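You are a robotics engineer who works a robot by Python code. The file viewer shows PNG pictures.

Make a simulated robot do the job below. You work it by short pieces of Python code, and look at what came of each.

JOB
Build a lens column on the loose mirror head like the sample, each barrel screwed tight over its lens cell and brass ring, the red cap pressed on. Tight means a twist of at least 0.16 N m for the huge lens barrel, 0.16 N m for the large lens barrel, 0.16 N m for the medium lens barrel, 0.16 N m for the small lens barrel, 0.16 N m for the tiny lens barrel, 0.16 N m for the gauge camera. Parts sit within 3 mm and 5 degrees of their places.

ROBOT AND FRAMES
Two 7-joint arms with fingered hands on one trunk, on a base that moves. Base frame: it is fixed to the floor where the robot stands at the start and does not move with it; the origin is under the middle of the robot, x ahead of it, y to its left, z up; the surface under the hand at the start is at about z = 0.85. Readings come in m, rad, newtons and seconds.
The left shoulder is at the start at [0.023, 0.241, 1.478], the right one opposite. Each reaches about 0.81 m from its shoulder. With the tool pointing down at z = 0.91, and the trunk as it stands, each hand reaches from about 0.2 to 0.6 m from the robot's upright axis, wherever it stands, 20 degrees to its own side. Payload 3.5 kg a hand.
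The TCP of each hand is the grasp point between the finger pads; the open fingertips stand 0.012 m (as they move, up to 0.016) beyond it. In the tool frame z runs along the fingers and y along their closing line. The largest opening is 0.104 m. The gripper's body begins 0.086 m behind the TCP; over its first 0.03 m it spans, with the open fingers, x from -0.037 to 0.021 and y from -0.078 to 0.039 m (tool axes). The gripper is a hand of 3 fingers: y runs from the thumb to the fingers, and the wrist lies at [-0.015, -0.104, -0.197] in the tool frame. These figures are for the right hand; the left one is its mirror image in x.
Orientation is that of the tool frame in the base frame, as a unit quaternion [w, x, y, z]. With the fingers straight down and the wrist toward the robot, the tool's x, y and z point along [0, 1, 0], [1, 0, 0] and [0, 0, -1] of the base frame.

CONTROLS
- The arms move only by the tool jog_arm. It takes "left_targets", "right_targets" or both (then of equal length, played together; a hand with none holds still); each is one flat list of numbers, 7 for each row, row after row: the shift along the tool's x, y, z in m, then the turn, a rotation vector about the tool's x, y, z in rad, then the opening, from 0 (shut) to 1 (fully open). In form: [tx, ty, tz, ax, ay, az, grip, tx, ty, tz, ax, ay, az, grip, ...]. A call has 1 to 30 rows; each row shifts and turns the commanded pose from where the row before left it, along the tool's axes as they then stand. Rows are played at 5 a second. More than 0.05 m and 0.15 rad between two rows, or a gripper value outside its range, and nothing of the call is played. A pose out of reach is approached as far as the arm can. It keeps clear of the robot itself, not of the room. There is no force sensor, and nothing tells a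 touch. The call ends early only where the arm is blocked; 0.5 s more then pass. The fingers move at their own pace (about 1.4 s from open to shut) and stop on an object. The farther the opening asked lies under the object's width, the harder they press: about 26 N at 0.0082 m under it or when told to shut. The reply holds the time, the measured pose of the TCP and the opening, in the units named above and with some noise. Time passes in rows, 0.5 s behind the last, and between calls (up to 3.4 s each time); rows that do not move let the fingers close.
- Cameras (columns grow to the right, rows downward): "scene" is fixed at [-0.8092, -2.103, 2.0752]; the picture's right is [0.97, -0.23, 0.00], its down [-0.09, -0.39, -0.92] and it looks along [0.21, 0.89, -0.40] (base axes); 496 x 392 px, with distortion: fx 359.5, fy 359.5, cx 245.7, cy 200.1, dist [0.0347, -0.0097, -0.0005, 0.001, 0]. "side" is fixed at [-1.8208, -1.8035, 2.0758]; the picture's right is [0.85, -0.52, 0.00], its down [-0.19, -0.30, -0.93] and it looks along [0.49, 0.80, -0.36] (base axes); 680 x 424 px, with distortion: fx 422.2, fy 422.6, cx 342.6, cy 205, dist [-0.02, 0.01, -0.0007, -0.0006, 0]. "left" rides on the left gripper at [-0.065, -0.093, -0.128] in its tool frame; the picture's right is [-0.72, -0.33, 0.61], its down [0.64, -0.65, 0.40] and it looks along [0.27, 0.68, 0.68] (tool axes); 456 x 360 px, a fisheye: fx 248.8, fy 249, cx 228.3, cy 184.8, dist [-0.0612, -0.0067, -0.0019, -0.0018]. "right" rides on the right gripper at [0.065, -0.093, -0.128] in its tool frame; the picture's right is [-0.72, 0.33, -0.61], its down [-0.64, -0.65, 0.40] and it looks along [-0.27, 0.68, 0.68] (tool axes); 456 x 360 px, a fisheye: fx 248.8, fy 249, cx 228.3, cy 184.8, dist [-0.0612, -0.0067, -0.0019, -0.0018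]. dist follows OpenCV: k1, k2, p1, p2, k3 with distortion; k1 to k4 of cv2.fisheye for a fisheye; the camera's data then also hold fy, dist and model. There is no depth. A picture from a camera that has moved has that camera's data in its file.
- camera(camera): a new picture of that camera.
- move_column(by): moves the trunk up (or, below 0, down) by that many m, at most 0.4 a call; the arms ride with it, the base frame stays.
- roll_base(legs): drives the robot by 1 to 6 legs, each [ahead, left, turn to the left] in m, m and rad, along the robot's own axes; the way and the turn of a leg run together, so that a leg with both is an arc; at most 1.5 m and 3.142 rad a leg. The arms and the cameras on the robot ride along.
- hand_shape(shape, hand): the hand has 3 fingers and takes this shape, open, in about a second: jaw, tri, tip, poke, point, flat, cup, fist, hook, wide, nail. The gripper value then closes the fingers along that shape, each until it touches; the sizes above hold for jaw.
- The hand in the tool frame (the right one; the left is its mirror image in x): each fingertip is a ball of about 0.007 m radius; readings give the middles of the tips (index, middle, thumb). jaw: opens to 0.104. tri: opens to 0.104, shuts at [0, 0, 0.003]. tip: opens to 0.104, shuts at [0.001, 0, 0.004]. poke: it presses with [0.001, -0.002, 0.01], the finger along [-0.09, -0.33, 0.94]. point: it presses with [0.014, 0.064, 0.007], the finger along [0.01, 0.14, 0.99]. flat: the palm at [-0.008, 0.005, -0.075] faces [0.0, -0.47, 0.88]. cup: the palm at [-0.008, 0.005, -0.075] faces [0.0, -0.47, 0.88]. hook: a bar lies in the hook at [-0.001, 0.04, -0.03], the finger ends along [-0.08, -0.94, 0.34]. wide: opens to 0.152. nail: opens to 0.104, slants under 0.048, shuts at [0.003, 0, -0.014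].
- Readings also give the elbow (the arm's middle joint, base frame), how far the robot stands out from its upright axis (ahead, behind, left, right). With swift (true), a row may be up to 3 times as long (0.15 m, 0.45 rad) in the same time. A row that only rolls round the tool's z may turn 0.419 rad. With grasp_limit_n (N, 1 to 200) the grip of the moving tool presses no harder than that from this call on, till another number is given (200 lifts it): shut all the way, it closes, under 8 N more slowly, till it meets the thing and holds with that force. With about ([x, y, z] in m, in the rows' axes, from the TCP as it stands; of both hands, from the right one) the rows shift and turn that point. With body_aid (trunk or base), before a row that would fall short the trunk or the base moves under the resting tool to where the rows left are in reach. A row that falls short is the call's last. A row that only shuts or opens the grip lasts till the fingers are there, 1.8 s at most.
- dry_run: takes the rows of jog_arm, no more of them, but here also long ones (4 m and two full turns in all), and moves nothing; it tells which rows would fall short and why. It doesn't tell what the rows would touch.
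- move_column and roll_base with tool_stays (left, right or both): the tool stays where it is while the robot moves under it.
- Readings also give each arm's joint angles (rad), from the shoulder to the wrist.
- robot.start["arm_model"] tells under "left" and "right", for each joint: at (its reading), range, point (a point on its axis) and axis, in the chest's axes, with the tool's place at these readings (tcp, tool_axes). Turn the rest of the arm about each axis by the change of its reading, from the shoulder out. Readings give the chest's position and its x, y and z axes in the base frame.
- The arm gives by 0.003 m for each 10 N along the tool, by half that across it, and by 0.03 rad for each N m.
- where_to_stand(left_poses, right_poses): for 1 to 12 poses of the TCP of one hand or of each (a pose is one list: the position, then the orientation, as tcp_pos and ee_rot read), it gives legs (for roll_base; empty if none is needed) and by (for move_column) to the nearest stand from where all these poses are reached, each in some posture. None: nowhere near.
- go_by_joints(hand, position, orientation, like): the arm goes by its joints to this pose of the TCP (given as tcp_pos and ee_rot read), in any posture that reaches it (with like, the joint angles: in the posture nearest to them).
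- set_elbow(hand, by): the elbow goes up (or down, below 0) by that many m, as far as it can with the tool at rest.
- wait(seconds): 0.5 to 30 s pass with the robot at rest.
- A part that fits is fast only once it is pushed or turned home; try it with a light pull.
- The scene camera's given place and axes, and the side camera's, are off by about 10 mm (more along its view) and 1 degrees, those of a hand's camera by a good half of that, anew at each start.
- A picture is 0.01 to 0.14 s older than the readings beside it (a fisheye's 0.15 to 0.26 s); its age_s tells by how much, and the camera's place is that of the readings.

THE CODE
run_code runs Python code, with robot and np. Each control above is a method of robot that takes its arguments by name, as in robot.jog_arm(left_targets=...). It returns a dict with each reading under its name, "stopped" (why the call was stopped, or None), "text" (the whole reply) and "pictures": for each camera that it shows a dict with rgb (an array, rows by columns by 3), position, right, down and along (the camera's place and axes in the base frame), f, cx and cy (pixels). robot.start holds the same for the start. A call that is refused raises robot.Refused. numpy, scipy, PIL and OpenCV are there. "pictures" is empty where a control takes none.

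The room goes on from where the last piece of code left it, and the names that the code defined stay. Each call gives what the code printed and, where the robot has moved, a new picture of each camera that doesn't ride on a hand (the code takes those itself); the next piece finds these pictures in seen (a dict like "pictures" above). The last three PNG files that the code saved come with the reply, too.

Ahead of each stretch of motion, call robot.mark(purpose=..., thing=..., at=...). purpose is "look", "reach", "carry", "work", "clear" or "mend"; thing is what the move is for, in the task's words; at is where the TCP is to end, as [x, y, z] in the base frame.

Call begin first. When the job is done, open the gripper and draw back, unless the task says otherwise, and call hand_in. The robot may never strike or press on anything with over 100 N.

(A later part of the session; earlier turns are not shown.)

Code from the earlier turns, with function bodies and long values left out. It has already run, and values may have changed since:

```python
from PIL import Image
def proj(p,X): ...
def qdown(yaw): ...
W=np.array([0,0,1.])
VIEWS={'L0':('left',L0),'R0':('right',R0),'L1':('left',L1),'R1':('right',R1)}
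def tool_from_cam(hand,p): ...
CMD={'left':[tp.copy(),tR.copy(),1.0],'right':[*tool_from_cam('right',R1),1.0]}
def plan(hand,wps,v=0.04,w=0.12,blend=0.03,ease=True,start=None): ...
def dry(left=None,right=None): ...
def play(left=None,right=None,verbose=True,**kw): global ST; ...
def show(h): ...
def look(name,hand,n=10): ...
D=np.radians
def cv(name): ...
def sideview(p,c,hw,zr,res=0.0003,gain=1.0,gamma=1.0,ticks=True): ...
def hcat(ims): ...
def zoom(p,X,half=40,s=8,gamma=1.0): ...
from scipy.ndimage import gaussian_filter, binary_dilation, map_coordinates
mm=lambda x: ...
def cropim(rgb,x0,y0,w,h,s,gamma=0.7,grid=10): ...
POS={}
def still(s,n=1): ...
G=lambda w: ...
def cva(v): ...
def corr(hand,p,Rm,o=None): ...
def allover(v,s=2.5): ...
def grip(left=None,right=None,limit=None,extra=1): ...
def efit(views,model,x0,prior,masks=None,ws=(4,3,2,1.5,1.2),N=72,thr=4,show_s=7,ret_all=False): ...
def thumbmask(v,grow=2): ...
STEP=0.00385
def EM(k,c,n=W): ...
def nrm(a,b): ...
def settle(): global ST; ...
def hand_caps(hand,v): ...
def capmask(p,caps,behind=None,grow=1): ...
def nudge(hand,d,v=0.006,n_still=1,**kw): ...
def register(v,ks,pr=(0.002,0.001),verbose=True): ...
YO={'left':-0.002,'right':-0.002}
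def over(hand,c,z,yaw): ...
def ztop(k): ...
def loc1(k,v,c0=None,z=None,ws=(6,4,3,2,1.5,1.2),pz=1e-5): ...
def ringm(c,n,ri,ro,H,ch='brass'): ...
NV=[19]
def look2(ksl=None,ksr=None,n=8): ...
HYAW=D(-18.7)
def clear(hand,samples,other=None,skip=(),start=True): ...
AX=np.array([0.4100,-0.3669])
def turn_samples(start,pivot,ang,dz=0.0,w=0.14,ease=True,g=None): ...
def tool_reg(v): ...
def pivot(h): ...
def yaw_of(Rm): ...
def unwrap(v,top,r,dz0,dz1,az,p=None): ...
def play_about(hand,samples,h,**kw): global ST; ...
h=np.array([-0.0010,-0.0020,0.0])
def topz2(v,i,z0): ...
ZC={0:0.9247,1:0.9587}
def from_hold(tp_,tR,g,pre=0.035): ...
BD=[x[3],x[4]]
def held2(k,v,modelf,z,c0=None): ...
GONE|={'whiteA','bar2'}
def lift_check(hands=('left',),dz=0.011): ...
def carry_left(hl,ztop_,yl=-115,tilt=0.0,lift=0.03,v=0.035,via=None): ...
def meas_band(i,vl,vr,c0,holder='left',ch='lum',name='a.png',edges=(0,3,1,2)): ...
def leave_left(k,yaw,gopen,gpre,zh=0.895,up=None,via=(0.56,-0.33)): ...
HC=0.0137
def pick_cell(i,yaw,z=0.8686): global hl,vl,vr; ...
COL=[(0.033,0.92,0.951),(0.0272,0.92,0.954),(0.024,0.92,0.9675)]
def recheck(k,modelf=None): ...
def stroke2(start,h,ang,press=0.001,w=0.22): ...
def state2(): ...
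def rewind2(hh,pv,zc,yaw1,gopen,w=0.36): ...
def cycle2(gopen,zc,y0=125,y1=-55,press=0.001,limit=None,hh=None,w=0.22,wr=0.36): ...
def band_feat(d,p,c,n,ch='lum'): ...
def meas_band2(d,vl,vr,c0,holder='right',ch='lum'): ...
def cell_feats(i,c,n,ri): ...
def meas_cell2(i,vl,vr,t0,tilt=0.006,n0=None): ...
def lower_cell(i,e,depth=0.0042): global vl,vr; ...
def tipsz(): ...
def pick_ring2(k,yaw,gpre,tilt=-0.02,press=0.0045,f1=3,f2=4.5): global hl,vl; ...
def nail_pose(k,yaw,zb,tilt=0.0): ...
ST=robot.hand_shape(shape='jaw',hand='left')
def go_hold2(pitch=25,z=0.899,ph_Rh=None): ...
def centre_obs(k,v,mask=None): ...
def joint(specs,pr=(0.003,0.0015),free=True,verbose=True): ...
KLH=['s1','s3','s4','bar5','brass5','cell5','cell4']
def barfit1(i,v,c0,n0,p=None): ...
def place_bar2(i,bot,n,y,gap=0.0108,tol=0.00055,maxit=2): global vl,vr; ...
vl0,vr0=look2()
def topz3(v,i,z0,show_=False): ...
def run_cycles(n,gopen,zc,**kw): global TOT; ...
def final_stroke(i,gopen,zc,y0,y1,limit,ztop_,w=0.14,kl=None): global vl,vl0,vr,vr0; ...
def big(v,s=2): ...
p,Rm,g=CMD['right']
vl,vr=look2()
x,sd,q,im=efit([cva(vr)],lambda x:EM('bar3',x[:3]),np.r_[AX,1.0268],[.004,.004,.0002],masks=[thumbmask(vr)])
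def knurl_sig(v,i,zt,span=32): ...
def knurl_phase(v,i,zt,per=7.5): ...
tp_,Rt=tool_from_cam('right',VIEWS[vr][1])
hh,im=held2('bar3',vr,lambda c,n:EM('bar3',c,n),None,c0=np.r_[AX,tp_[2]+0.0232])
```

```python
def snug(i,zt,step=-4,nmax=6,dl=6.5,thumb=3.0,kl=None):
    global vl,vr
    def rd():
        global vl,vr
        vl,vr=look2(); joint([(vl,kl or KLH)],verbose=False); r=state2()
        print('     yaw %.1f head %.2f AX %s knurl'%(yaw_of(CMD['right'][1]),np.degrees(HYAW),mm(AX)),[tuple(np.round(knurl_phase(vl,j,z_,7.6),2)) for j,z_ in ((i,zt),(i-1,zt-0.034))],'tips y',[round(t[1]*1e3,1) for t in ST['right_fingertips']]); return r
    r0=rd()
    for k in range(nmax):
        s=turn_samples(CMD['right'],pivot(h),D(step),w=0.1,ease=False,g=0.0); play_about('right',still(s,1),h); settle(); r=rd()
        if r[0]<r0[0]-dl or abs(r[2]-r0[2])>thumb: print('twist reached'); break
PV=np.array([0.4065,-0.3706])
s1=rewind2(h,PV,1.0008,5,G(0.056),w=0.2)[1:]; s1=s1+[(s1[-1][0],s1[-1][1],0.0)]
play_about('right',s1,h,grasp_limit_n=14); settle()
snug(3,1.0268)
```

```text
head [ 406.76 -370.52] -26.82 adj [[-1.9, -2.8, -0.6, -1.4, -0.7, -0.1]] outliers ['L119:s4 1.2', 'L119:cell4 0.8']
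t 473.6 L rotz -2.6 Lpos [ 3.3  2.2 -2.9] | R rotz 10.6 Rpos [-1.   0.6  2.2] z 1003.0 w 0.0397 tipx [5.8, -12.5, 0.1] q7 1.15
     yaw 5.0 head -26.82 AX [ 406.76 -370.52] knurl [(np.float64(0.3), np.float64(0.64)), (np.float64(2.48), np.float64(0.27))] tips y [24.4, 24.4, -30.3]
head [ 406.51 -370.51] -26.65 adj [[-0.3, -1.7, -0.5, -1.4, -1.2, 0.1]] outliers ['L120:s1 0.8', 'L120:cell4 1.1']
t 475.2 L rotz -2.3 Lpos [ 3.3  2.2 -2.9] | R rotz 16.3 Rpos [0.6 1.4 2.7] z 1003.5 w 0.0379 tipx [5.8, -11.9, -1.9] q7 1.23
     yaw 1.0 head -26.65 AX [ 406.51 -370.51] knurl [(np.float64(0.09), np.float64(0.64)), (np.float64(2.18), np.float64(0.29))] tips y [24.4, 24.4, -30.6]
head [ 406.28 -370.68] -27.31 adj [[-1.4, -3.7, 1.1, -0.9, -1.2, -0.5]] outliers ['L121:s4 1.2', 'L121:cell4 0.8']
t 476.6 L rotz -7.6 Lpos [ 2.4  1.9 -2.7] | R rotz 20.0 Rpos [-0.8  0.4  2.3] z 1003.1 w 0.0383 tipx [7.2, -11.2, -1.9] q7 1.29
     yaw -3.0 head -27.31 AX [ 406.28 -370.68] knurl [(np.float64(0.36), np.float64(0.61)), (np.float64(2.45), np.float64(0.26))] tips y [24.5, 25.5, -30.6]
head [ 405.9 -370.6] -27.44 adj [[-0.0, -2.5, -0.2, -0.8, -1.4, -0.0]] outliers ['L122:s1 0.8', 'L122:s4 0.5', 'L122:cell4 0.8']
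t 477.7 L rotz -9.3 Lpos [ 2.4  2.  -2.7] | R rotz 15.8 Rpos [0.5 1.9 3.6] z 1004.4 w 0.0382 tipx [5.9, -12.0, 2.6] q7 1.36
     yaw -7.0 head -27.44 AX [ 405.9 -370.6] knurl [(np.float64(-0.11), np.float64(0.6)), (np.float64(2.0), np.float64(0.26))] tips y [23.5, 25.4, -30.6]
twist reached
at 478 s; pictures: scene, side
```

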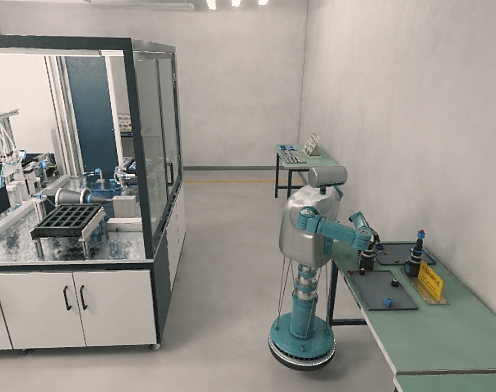

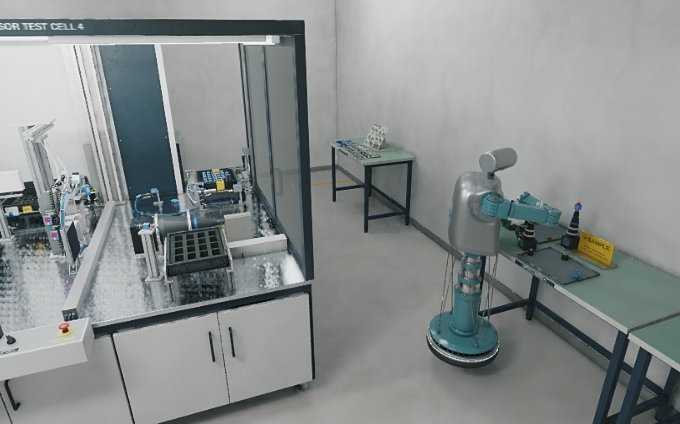

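```python
ZC[3]=1.0268; COL[:]=[(0.033,0.92,0.951),(0.0272,0.92,0.975),(0.029,0.973,0.984),(0.0233,0.92,1.009),(0.019,0.92,1.027)]
p,Rm,g=CMD['right']; g1=G(0.058); wp=np.array([0.322,-0.527,1.058])
sr=[(p,Rm,g1)]+plan('right',[(np.r_[p[:2],1.058],None,g1),(wp,qdown(D(5)),g1)],start=(p,Rm,g1),v=0.03,blend=0.014)
POS['blue']=np.array([0.6282,-0.1795,0.8647])
tp_,tR=over('left',POS['blue'],0.892,-25); tp_=tp_-[0.002,0.001,-0.001]
sl=from_hold(tp_,tR,G(0.064))
clear('right',sr[1:],sl[1:],start=False); clear('left',sl[1:],sr[1:],start=False); dry(sl,sr)
robot.mark(purpose='clear',thing='medium lens barrel',at=[float(v) for v in wp])
play(right=sr[:1],verbose=False)
robot.mark(purpose='reach',thing='blue band',at=[float(v) for v in tp_])
play(still(sl,1),sr[1:],verbose=False); settle(); show('left'); show('right')
vl,vr=look2()
KR=['s2','s3','s4','bar4','bar5','brass4']; joint([(vr,KR)]); print(mm(topz2(vr,3,1.0268)))
x,im=loc1('blue',vl,z=0.8647)
hcat([im,sideview(cva(vr),AX,0.06,(0.86,1.05),0.0003,gamma=.6)]).save('a.png'); hcat([allover(vl,2),allover(vr,2)]).save('b.png')
```

```text
right rows 9 wrist 0.297..0.361 column 3@0 chest 46@1
left rows 12 wrist 0.253..0.296 cube 12@0 blue 19@11 tray 27@11 column 30@0 brass5 55@11 chest 56@0
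dry every row is in reach
dry every row is in reach
left t 482.8 pos [ 0.6283 -0.1818  0.8926] meas-cmd mm [ 2.4  0.8 -0.4] rot mrad [ 1.  -1.1  2.3] w 0.0614 q [-0.4   0.92  0.24  2.27  0.46 -1.23  0.82]
right t 482.8 pos [ 0.3233 -0.5278  1.0601] meas-cmd mm [ 1.3 -0.8  2.1] rot mrad [ 4.3 -7.2  4.3] w 0.0573 q [ 1.59  0.7  -1.44  2.27  1.14 -1.17  0.76]
head [ 405.8  -370.48] -27.32 adj [[1.4, 0.7, 1.2, -0.1, 0.3, -0.2]] outliers []
[ 405.61 -370.14 1026.83]
blue L123 [ 629.12 -178.93  864.7 ] (51, 0.2)
at 483 s; pictures: scene, side, a.png, b.png
```

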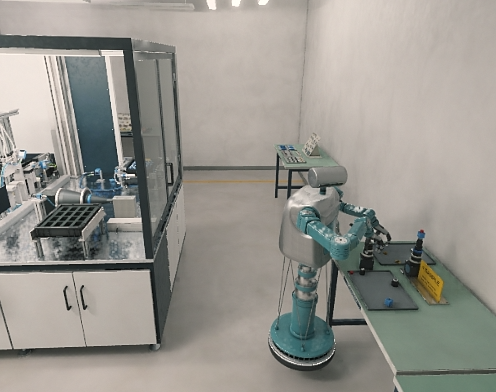

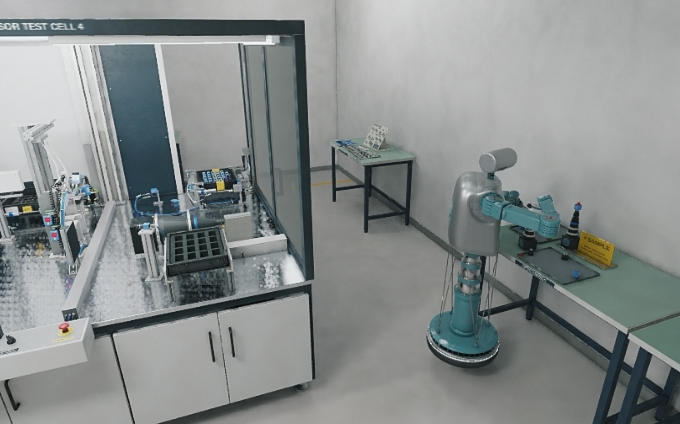

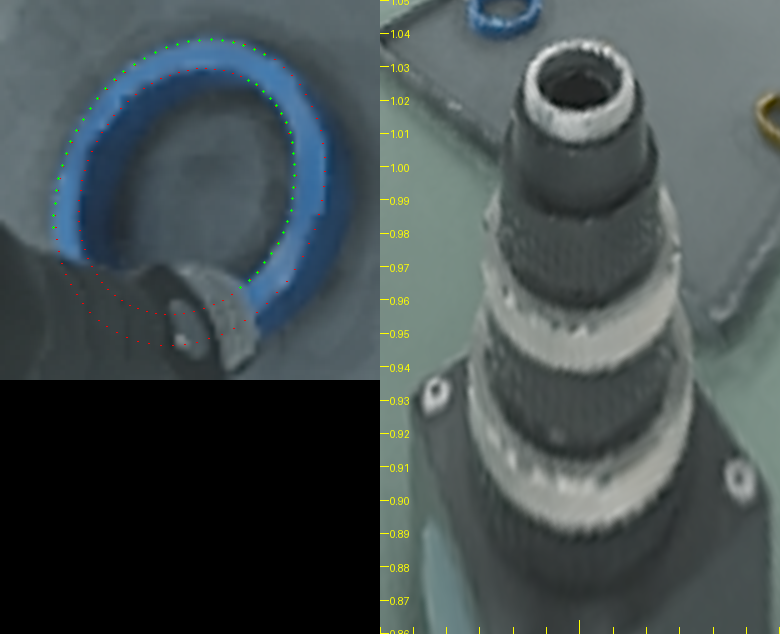

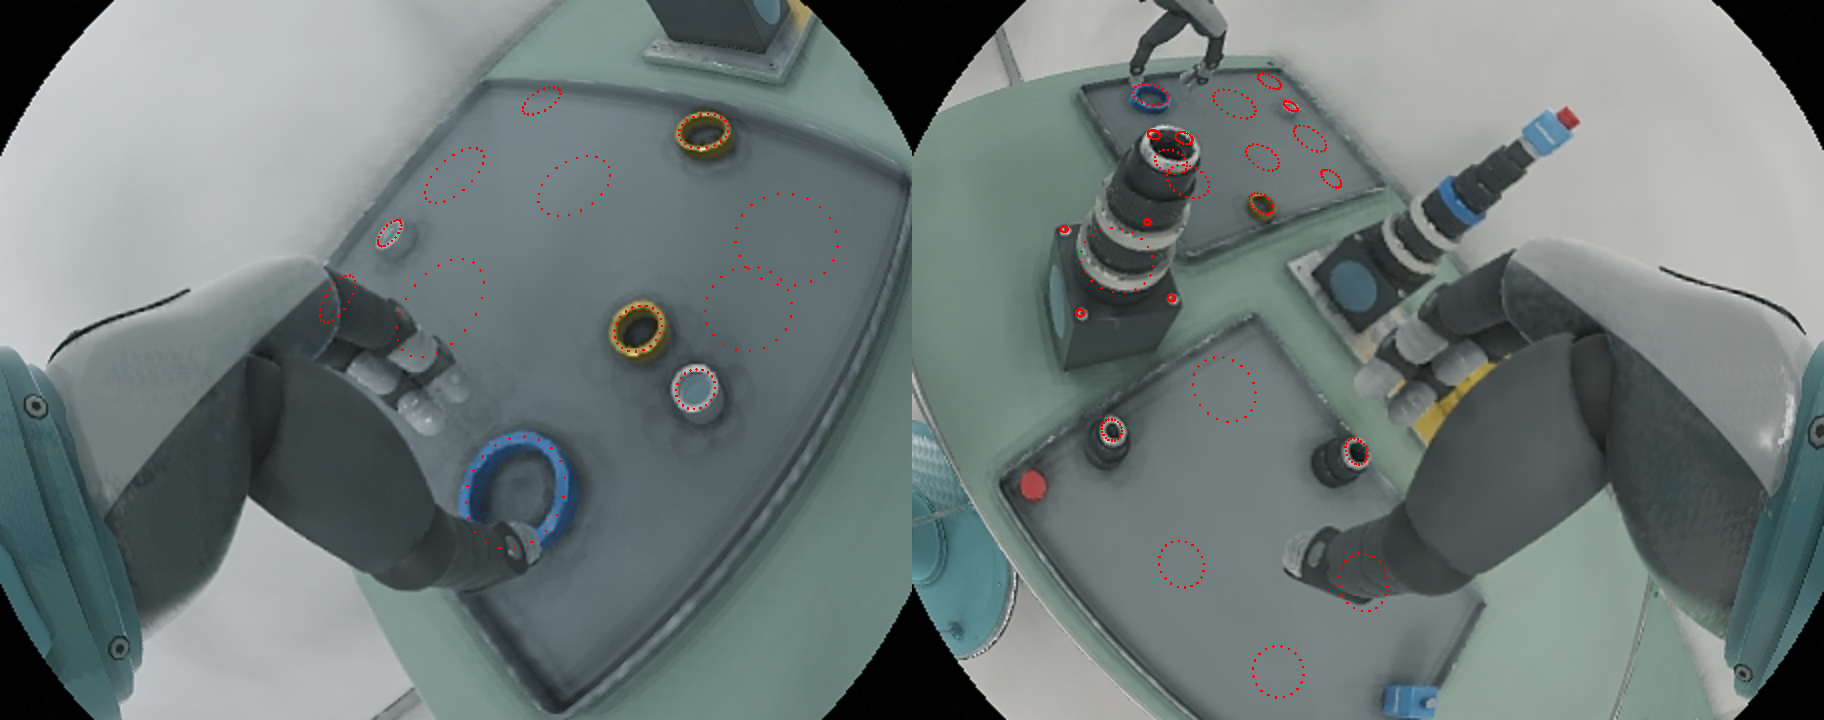

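```python
POS['blue']=x.copy(); YO['left']=-0.0012
for k in ('brass4','brass5','cell5','cell4'): loc1(k,vl,z=ztop(k))
pc,Rc=corr('left',*over('left',POS['blue'],0.8657,-25))
play(still(plan('left',[(pc+[0,0,0.004],Rc,G(0.058))],v=0.011,ease=False)+[(pc,Rc,G(0.058))],1)); tipsz()
grip(left=0.0,limit=8,extra=0); tipsz()
NV[0]+=1; vl='L%d'%NV[0]; look(vl,'left'); hl,im=held2('blue',vl,lambda c,n:EM('blue',c,n),0.8647); GONE.add('blue'); va=vl
robot.mark(purpose='carry',thing='blue band, onto the medium barrel',at=[float(AX[0]),float(AX[1]),1.02])
ok=lift_check(); settle(); tipsz(); hh,im2=recheck('blue'); vb='L%d'%NV[0]
hcat([cropim(VIEWS[v][1]['rgb'],195,190,95,95,8,0.7,10) for v in (va,vb)]).save('a.png')
```

```text
brass4 L123 [ 629.65 -376.25  863.  ] (144, 0.08)
brass5 L123 [ 617.13 -259.55  863.  ] (144, 0.21)
cell5 L123 [ 580.92 -243.91  868.3 ] (72, 0.22)
cell4 L123 [ 820.72 -271.69  868.3 ] (72, 0.05)
left t 484.0 pos [ 0.629 -0.181  0.867] meas-cmd mm [2.  1.  0.9] rot mrad [ 3.1 -2.1  6.5] w 0.0588 q [-0.39  0.88  0.18  2.21  0.4  -1.16  0.81]
TCP z 867.0 w 0.0588 tips [[-6.0, 36.1, 4.1], [11.7, 35.9, 3.4], [-0.5, -37.1, 3.4]] tip z [862.8 863.6 863.6]
left t 485.2 pos [ 0.6289 -0.181   0.867 ] meas-cmd mm [1.9 1.1 0.9] rot mrad [ 2.8 -2.1  6.6] w 0.0448 q [-0.39  0.88  0.18  2.21  0.4  -1.16  0.81]
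TCP z 867.0 w 0.0448 tips [[-6.3, 29.0, 3.3], [10.8, 29.1, 3.8], [-0.2, -31.0, 3.4]] tip z [863.6 863.2 863.6]
blue [ 626.84 -178.38  866.14] (43, 0.13) in tool [ 1.5  -2.97  0.81] level in tool [2.06 0.21]
lifted True {'left': (0.0448, 0.0427)}
TCP z 876.4 w 0.0427 tips [[-6.5, 28.2, 3.7], [10.5, 28.4, 4.3], [0.5, -31.8, 3.3]] tip z [872.6 872.1 873.1]
blue [ 627.39 -178.29  875.04] (44, 0.21) in tool [ 1.93 -2.27  1.33] level in tool [ 1.59 -0.41]
shift in tool [0.43 0.7  0.52]
at 487 s; pictures: scene, side, a.png
```

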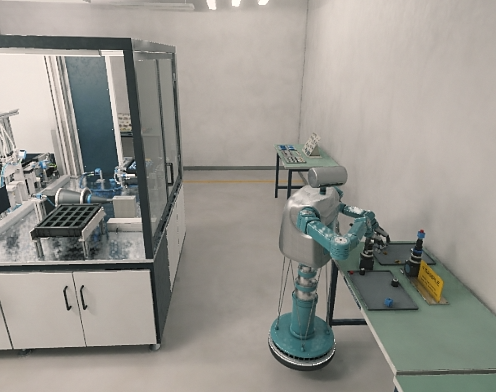

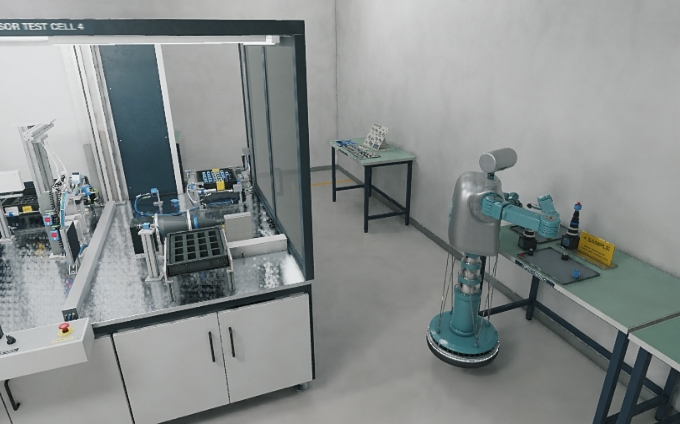

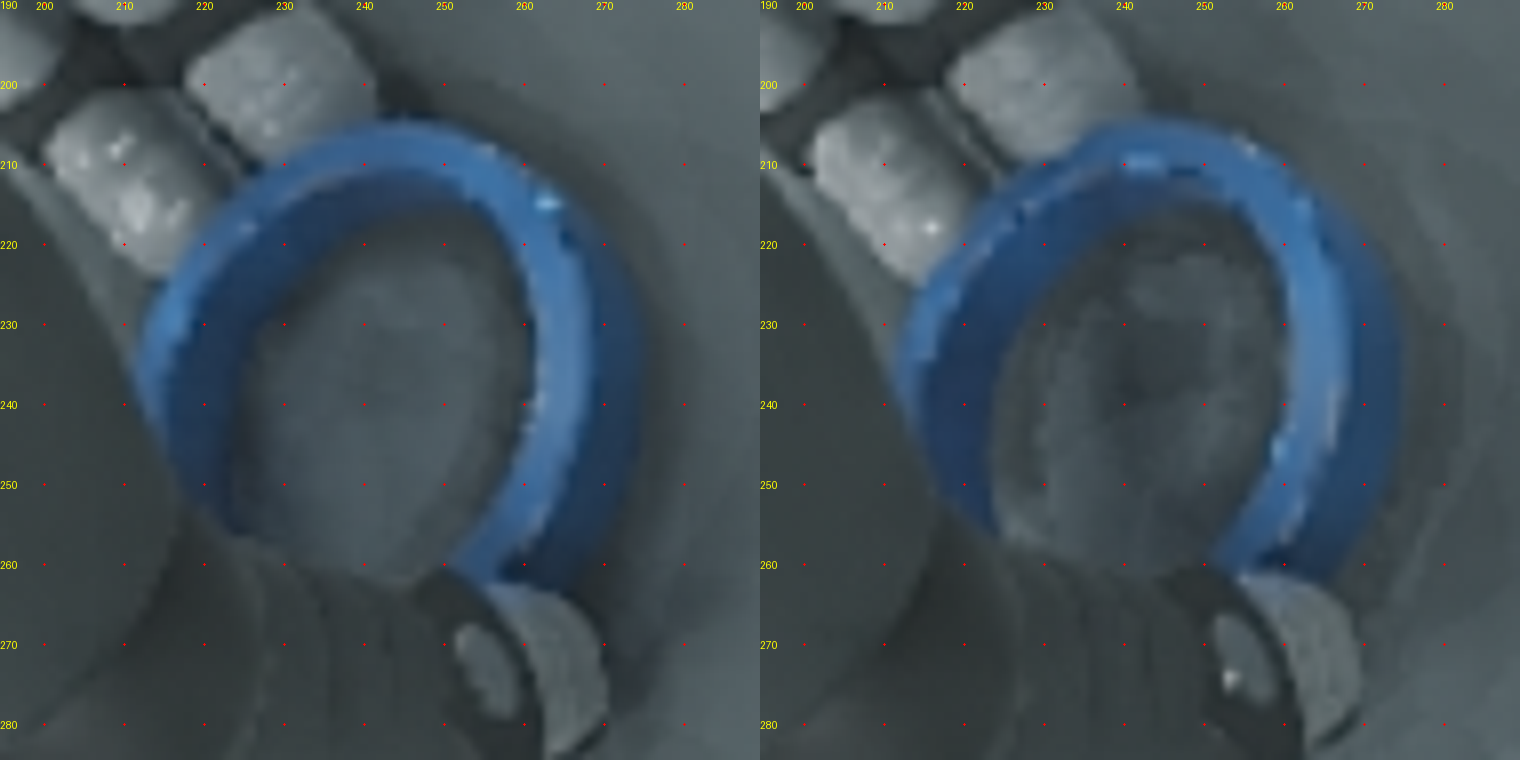

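```python
hl=np.array([0.0019,-0.0015,0.002])
s=carry_left(hl,ZC[3]+0.003+0.010,lift=0.04,via=(0.515,-0.29)); clear('left',s,[CMD['right']]); dry(s)
play(still(s,1),verbose=False); settle(); show('left'); tipsz()
vl,vr=look2(); KL=['s1','s3','s4','bar5']; joint([(vl,KL),(vr,KR)])
tp_,Rt=tool_reg(vl); print('by tool',mm(tp_+Rt@hl))
bot,n=meas_band(3,vl,vr,tp_+Rt@hl,holder='left',ch='blue')
hcat([allover(vl,2),allover(vr,2)]).save('b.png')
```

```text
left rows 17 wrist 0.248..0.306 column 6@17 tray 11@0 brass5 50@0
dry every row is in reach
left t 490.9 pos [ 0.4031 -0.3718  1.0421] meas-cmd mm [ 0.4 -0.1 -0.2] rot mrad [-2.4 -1.7  0.3] w 0.0426 q [-0.66  2.35  0.62  2.42  1.59 -0.35  0.2 ]
TCP z 1042.1 w 0.0426 tips [[-6.5, 28.2, 3.7], [10.5, 28.4, 4.3], [0.5, -31.8, 3.3]] tip z [1038.4 1037.9 1038.8]
head [ 405.91 -370.44] -27.24 adj [[1.5, -0.5, 0.6, 0.5, -0.3, -1.0], [3.3, 0.9, 0.6, -0.0, -0.1, -0.1]] outliers []
by tool [ 406.05 -371.31 1038.97]
band top [ 406.59 -371.28 1039.38] tilt [-6.29 14.46] (158, 0.17) bottom-AX [ 0.74 -0.99]
at 491 s; pictures: scene, side, a.png, b.png
```

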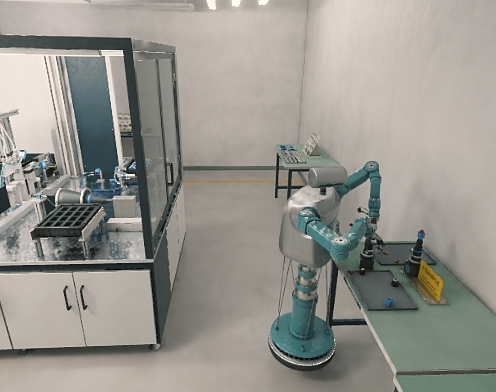

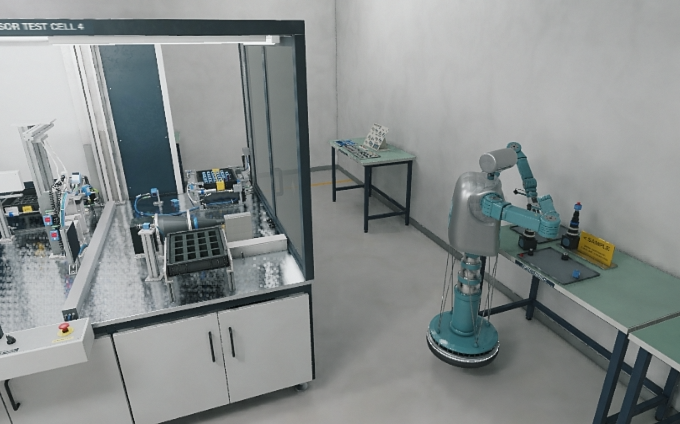

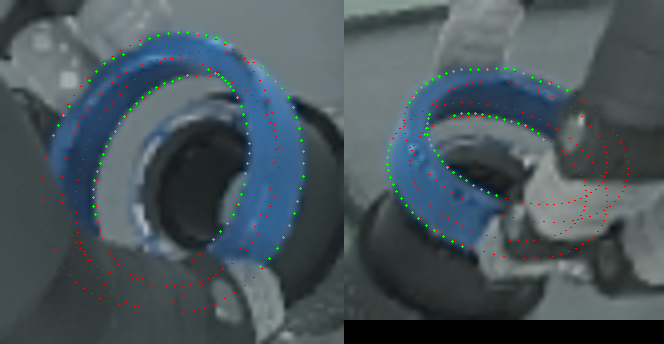

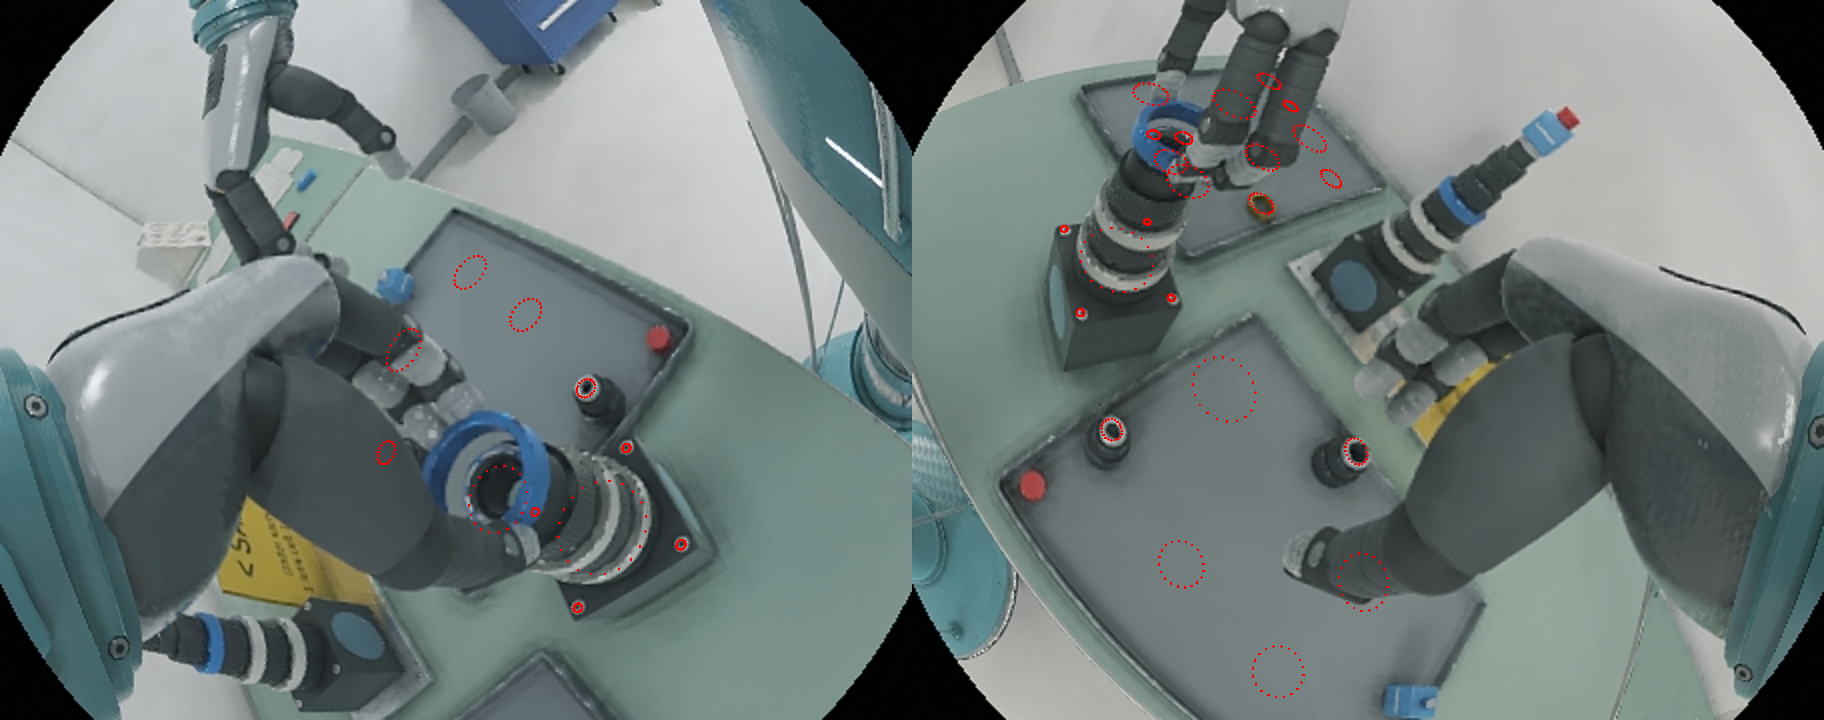

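```python
p,Rm,g=CMD['left']; e=bot[:2]-AX+[0.0001,-0.0002]; a=p+np.r_[-e,-0.003]; b=np.r_[a[:2],p[2]-(bot[2]-(ZC[3]-0.019))]
play(still([(a,Rm,g)]+plan('left',[(b,None,None)],v=0.005,ease=False,start=(a,Rm,g)),1),verbose=False); settle(); show('left')
vl,vr=look2(); joint([(vl,KL),(vr,KR)],verbose=False)
x,sd,q,im=efit([cva(vl),cva(vr)],lambda x:ringm(x[:3],nrm(x[3],x[4]),BD[0]-2*STEP,BD[1]-2*STEP,0.010,'blue')[:3],[*AX,ZC[3]-0.009,0,0],[.003,.003,.003,.05,.05],masks=[thumbmask(vl),thumbmask(vr)|capmask(cva(vr),hand_caps('left',vl),np.r_[AX,1.018],grow=2)],ws=(3,2,1.5,1.2)); print(mm(x),q,mm(x[:2]-AX),'expected z',ZC[3]-0.009); im.save('a.png')
COL.append((0.0252,1.007,1.018))
s=leave_left('cell4',-25,G(0.062),G(0.035),zh=0.89); clear('left',s[1:],[CMD['right']],start=False); dry(s)
```

```text
left t 492.9 pos [ 0.4035 -0.3711  1.0202] meas-cmd mm [ 1.7 -0.6 -0.5] rot mrad [-2.6 -2.6  1.7] w 0.0426 q [-0.74  2.35  0.61  2.42  1.38 -0.32  0.35]
[ 406.06 -370.59 1017.75  -24.82    7.63] (95, 0.16) [-0.   -0.17] expected z 1.0178
left rows 16 wrist 0.259..0.489 cell4 11@15 column 13@0 tray 23@15
dry every row is in reach
at 493 s; pictures: scene, side, a.png
```

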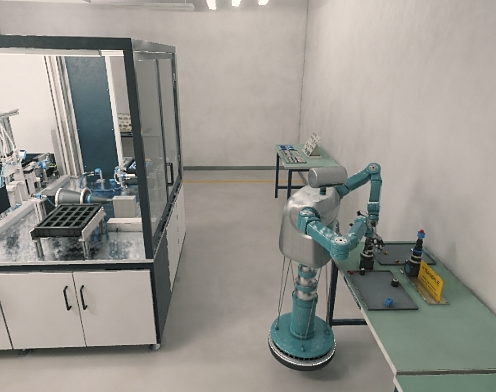

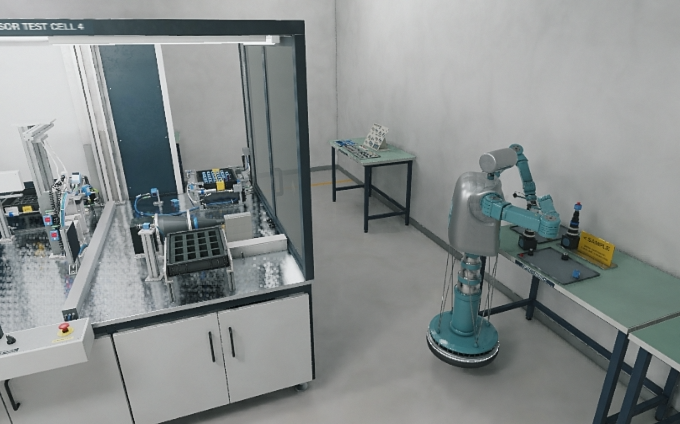

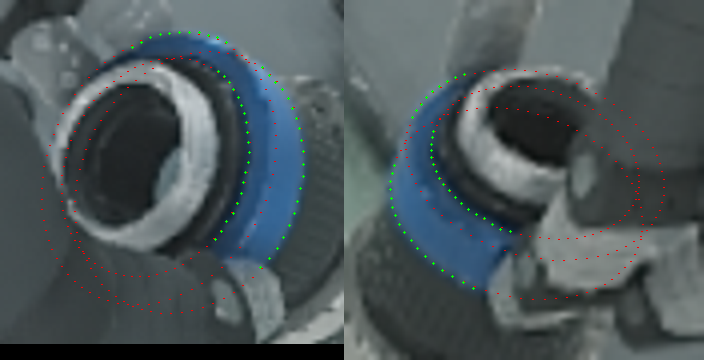

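```python
robot.mark(purpose='reach',thing='fourth lens cell',at=[float(v) for v in s[-1][0]])
play(still(s,1),verbose=False); settle(); show('left'); print(ST['left_elbow'])
vl,vr=look2(); joint([(vr,KR)])
x,im=loc1('cell4',vl,z=0.8683); hcat([im,sideview(cva(vr),AX,0.05,(0.93,1.05),0.00025,gamma=.6)]).save('a.png'); hcat([allover(vl,2),allover(vr,2)]).save('b.png')
```

```text
left t 498.4 pos [ 0.8215 -0.2738  0.8893] meas-cmd mm [1.8 2.8 0.3] rot mrad [-1.4 -7.7 -3.1] w 0.0341 q [-1.16  2.31  0.34  1.35  1.03 -0.28  1.51]
[0.5877, -0.0823, 1.2874]
head [ 405.74 -370.54] -27.27 adj [[2.3, 0.6, 0.9, -0.0, -0.1, -0.4]] outliers []
cell4 L128 [ 818.98 -270.81  868.3 ] (50, 0.26)
at 498 s; pictures: scene, side, a.png, b.png
```

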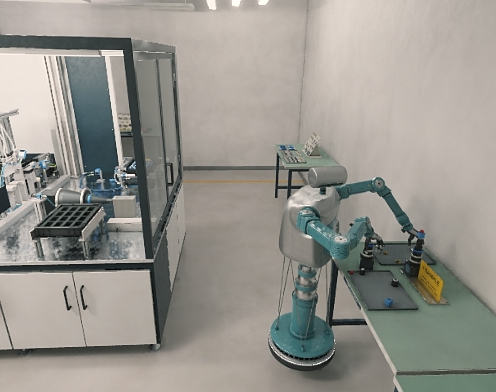

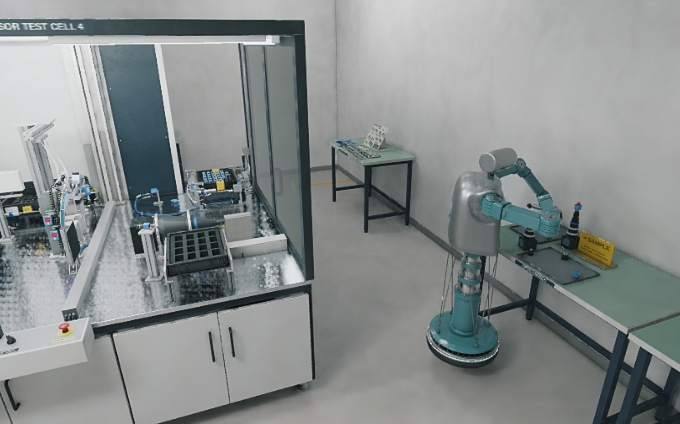

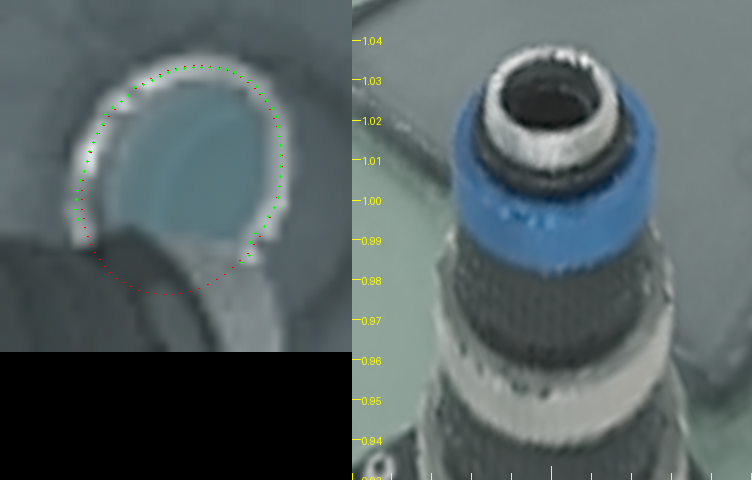

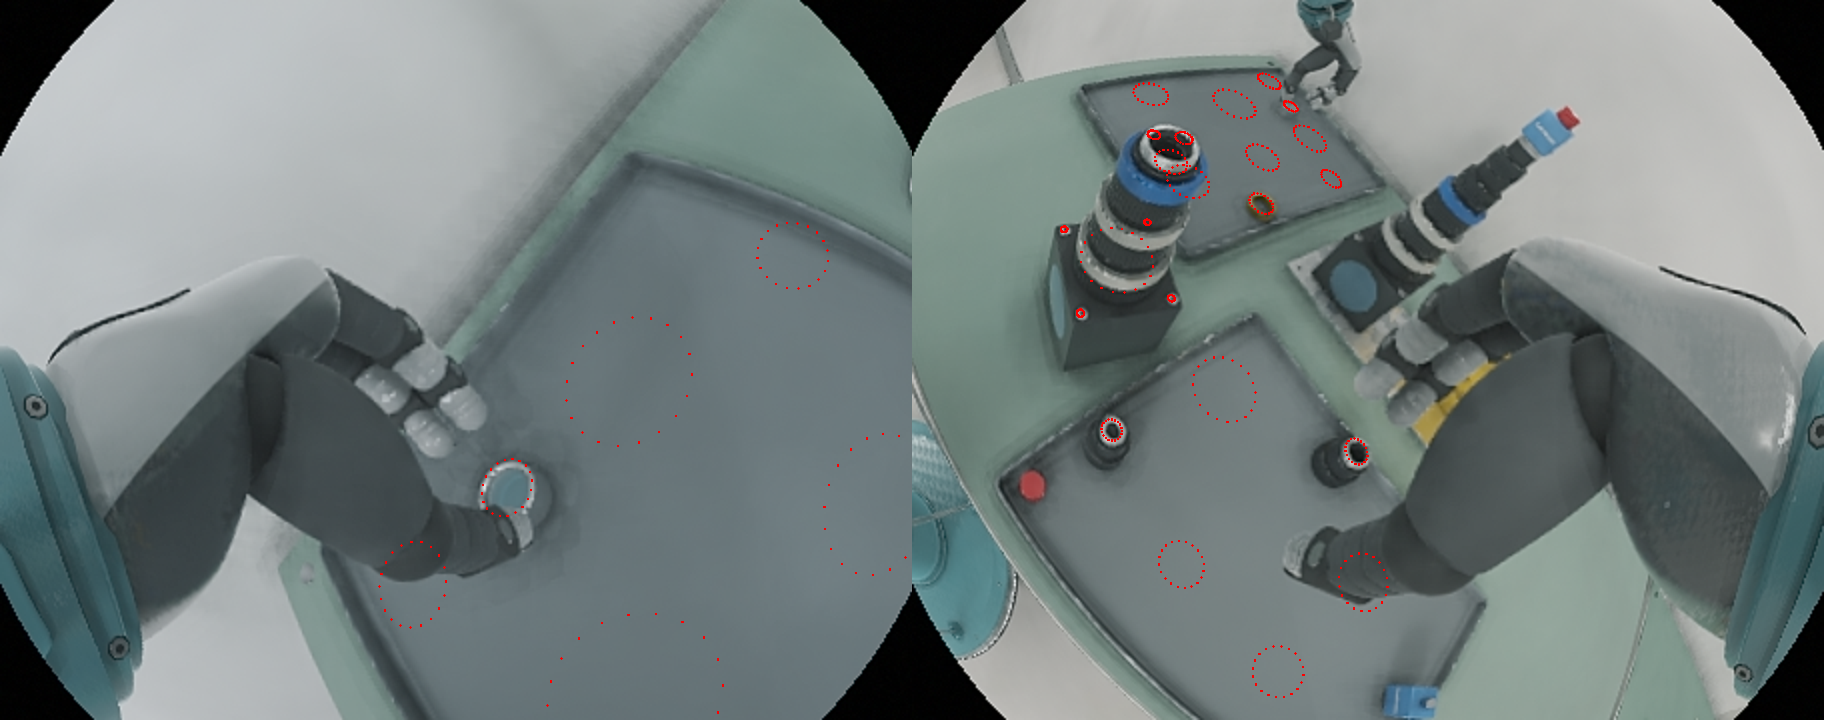

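```python
POS['cell4']=x.copy(); YO['left']=-0.0002
pick_cell(4,-25,z=0.8688); va=vl; NL=tool_from_cam('left',VIEWS[vl][1])[1].T@W
robot.mark(purpose='carry',thing='fourth lens cell, into the medium barrel',at=[float(AX[0]),float(AX[1]),1.036])
ok=lift_check()
if ok:
    s=carry_left(hl,ZC[3]+0.003+HC,lift=0.04,via=(0.535,-0.33)); clear('left',s,[CMD['right']]); dry(s)
```

```text
left t 499.4 pos [ 0.82   -0.2736  0.8757] meas-cmd mm [3.6 1.9 7.3] rot mrad [-0.5 -4.3 -3.6] w 0.0341 q [-1.17  2.44  0.16  1.32  0.8  -0.16  1.9 ]
left t 500.9 pos [ 0.8196 -0.2744  0.879 ] meas-cmd mm [ 3.1  1.1 10.5] rot mrad [ 0.4 -5.4 -3.5] w 0.0105 q [-1.16  2.44  0.16  1.32  0.81 -0.16  1.89]
[[-0.0064, 0.0104, 0.0023], [0.011, 0.0137, 0.0041], [0.0002, -0.0114, 0.0031]]
cell4 [ 820.61 -271.76  868.27] (21, 0.39) in tool [ 2.83 -0.14 10.72] level in tool [ 0.72 -2.86]
lifted True {'left': (0.0105, 0.0095)}
left rows 18 wrist 0.261..0.492 tray 13@0 column 16@18
dry every row is in reach
at 502 s; pictures: scene, side, b.png
```

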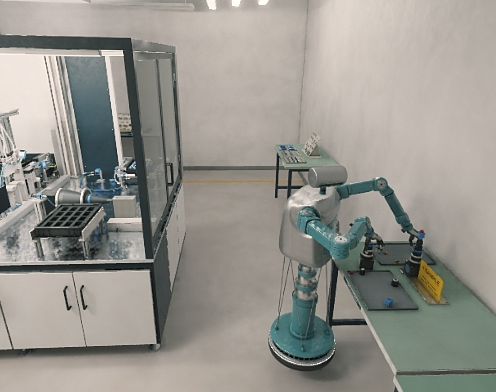

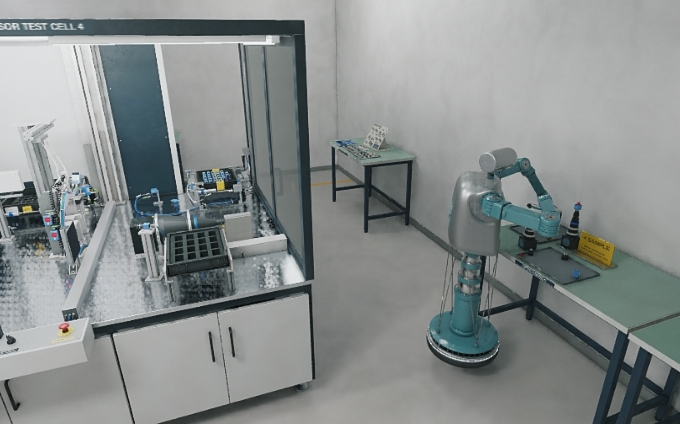

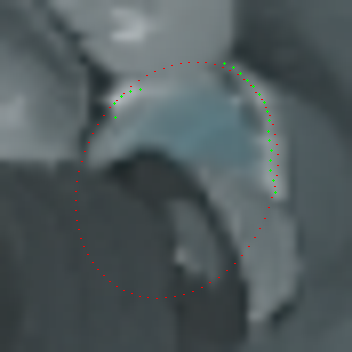

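```python
print(ST['text']); show('left'); tipsz()
vl,vr=look2(); hcat([cropim(VIEWS[v][1]['rgb'],195,190,95,95,8,0.7,10) for v in (va,vl)]).save('a.png')
hcat([zoom(cv(vr),POS['cell4'],25,14,.7),big(vl)]).save('b.png')
am=robot.start['arm_model']['left']; print([ (j['range'],j['at']) for j in am['joints']] if 'joints' in am else am)
```

```text
t: 501.9
left_tcp_pos: [0.8181, -0.2762, 0.8906]
left_ee_rot: [-0.001, 0.844, 0.537, -0.001]
left_width: 0.0095
left_shape: jaw
left_fingertips: [[-0.0066, 0.0102, 0.0036], [0.011, 0.0137, 0.0041], [-0.0002, -0.0111, 0.0027]]
left_joint angles: [-1.117, 2.449, 0.124, 1.347, 0.834, -0.155, 1.888]
left_elbow: [0.5819, -0.1169, 1.3039]
right_tcp_pos: [0.3234, -0.5267, 1.0603]
right_ee_rot: [0.001, 0.674, 0.739, 0.004]
right_width: 0.0573
right_shape: jaw
right_fingertips: [[0.0068, 0.0364, 0.0038], [-0.0114, 0.0365, 0.0041], [0.0007, -0.0373, 0.0028]]
right_joint angles: [1.604, 0.703, -1.464, 2.267, 1.143, -1.152, 0.763]
right_elbow: [0.0039, -0.7277, 1.233]
left joints allow a turn about the tool's z of: [0.349, -0.524]
trunk travel left (down, up): [-0.342, 0.412]
robot x, y, heading: [0.0788, -0.2207, -0.785]
stands out: [0.612, 0.24, 0.521, 0.477]
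chest position: [0.103, -0.2434, 1.2481]
chest axes: [[0.7051, -0.7027, -0.0957], [0.7059, 0.7083, 0.0], [0.0678, -0.0675, 0.9954]]
left t 501.9 pos [ 0.8191 -0.2747  0.8883] meas-cmd mm [2.6 0.8 8.9] rot mrad [-1.3 -3.6 -5.3] w 0.0095 q [-1.12  2.45  0.12  1.35  0.83 -0.16  1.89]
TCP z 888.3 w 0.0095 tips [[-6.6, 10.2, 3.6], [11.0, 13.7, 4.1], [-0.2, -11.1, 2.7]] tip z [884.7 884.2 885.7]
{'at': [1.38771, 0.03526, -1.34094, 1.59523, -2.41449, 1.71688, -1.74899], 'range': [[-1.15192, 2.96706], [-0.40143, 2.56563], [-2.56563, 2.56563], [0.03491, 2.51327], [-2.86234, 2.86234], [-2.00713, 2.00713], [-3.00197, 3.00197]], 'point': [[0.02, 0.1735, 0.0], [0.02, 0.2405, 0.0], [0.1089, 0.2437, -0.0165], [0.3185, 0.2232, -0.0486], [0.3514, 0.1368, -0.0339], [0.3611, -0.0476, 0.0081], [0.3945, -0.0475, -0.0355]], 'axis': [[0.0, -1.0, 0.0], [0.1821, 0.0, 0.9833], [-0.9827, -0.0352, 0.182], [-0.1694, -0.2276, -0.9589], [-0.0512, 0.9737, -0.2221], [0.7808, 0.1777, 0.5989], [-0.6086, -0.0004, 0.7935]], 'slides': [False, False, False, False, False, False, False], 'tcp': [0.4672, -0.0626, -0.1882], 'tool_axes': [[-0.0006, 1.0, 0.0001], [1.0, 0.0005, 0.0085], [0.0085, 0.0001, -1.0]]}
at 502 s; pictures: a.png, b.png
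```

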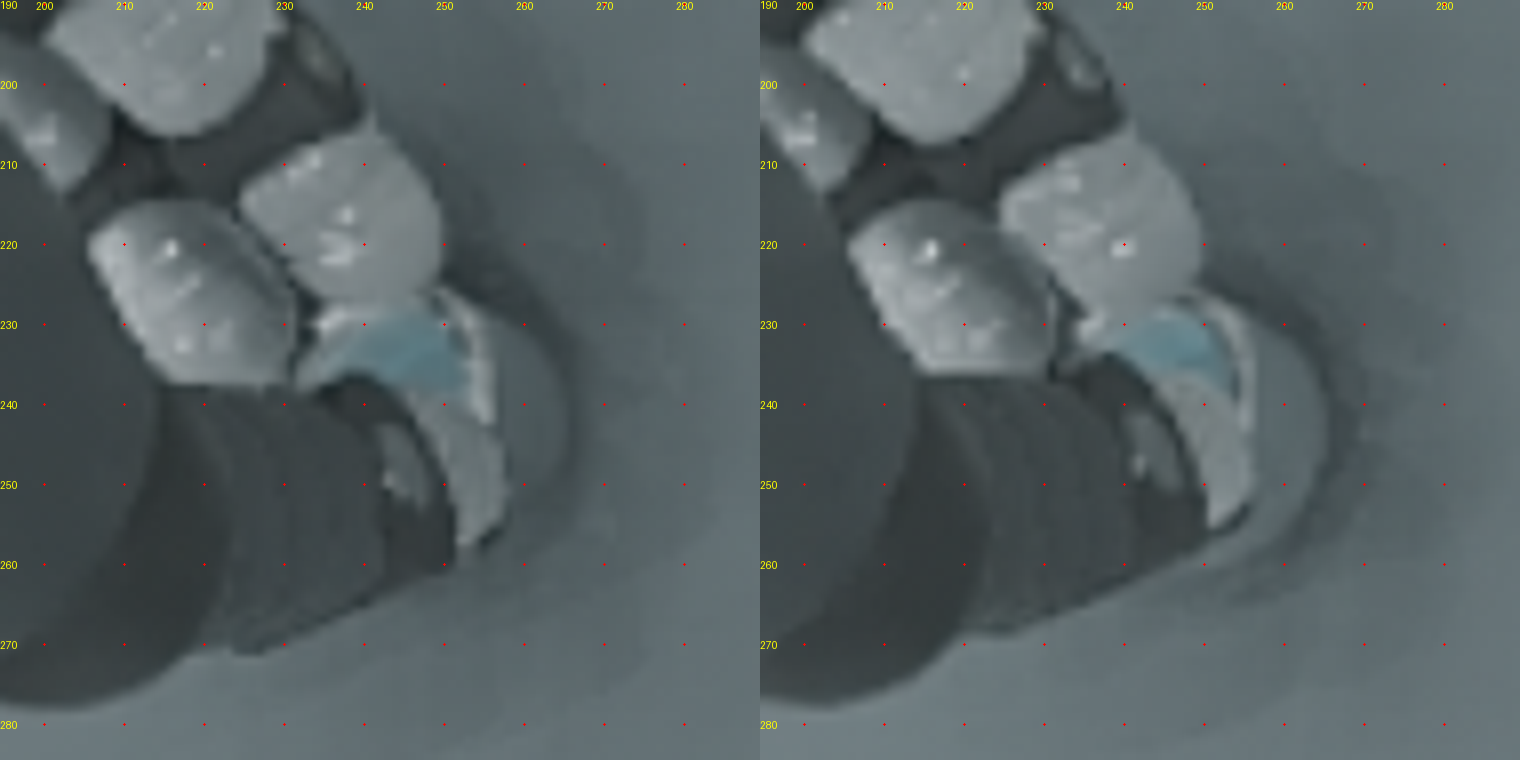

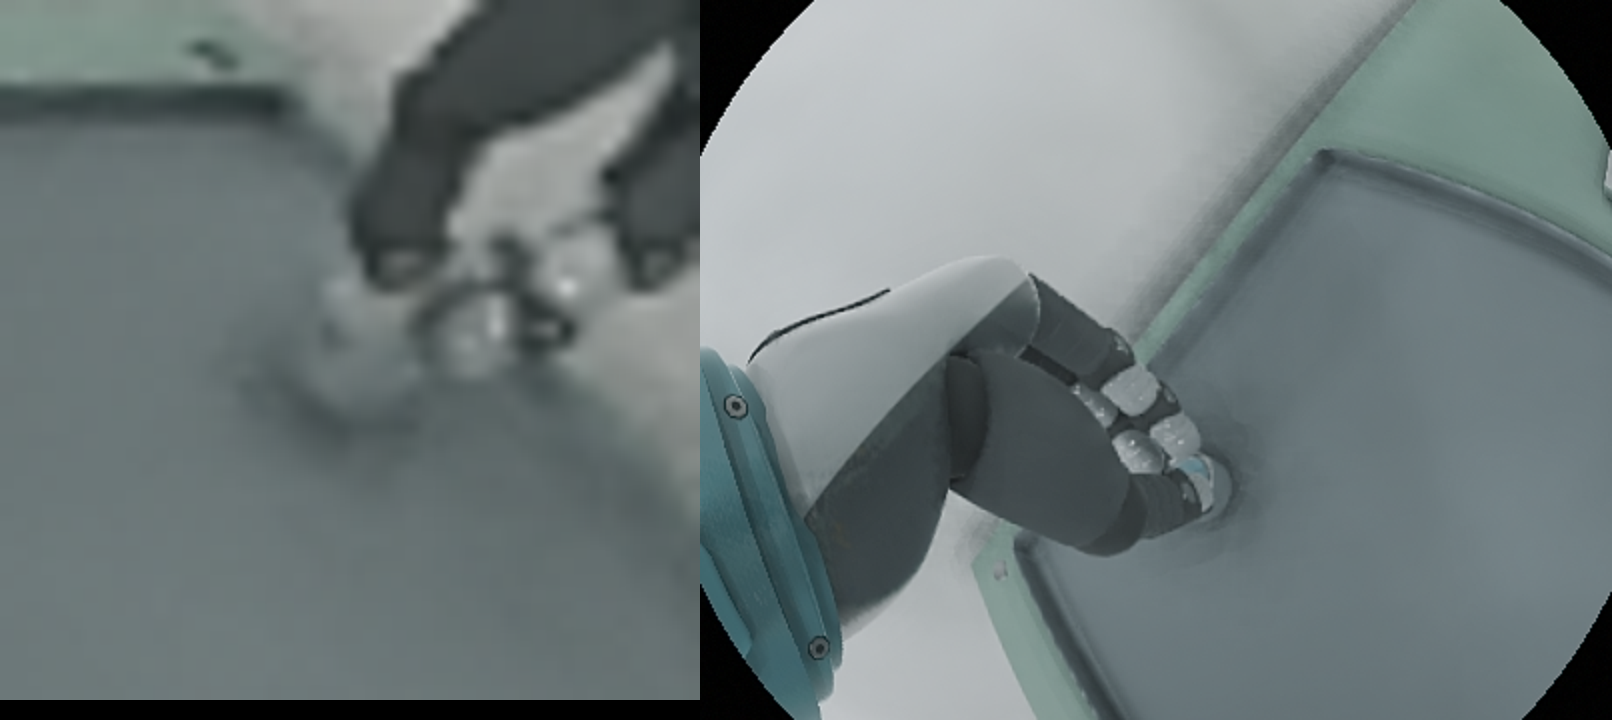

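```python
CMD['left'][0]=CMD['left'][0]+[0.0005,0,0.009]
robot.mark(purpose='mend',thing='fourth lens cell, set it back to grip it properly',at=[0.8196,-0.2744,0.879])
nudge('left',[0,0,-0.0095],v=0.004); show('left'); tipsz(); print(ST['text'][:300])
vl,vr=look2(); hcat([cropim(VIEWS[v][1]['rgb'],195,190,95,95,8,0.7,10) for v in (va,vl)]).save('a.png')
```

```text
left t 502.9 pos [ 0.8206 -0.2749  0.8789] meas-cmd mm [ 3.6  0.7 -0.1] rot mrad [ 0.1 -4.6 -3.7] w 0.0095 q [-1.16  2.44  0.16  1.32  0.82 -0.16  1.89]
TCP z 878.9 w 0.0095 tips [[-6.6, 10.2, 3.6], [11.0, 13.7, 4.1], [-0.2, -11.1, 2.7]] tip z [875.2 874.7 876.2]
t: 502.9
left_tcp_pos: [0.8196, -0.2746, 0.88]
left_ee_rot: [-0.001, 0.844, 0.537, -0.001]
left_width: 0.0095
left_shape: jaw
left_fingertips: [[-0.0066, 0.0102, 0.0036], [0.011, 0.0137, 0.0041], [-0.0002, -0.0111, 0.0027]]
left_joint angles: [-1.157, 2.438, 0.157, 1.325, 0.819, -0.162, 1.888]
left_
at 503 s; pictures: scene, side, a.png
```

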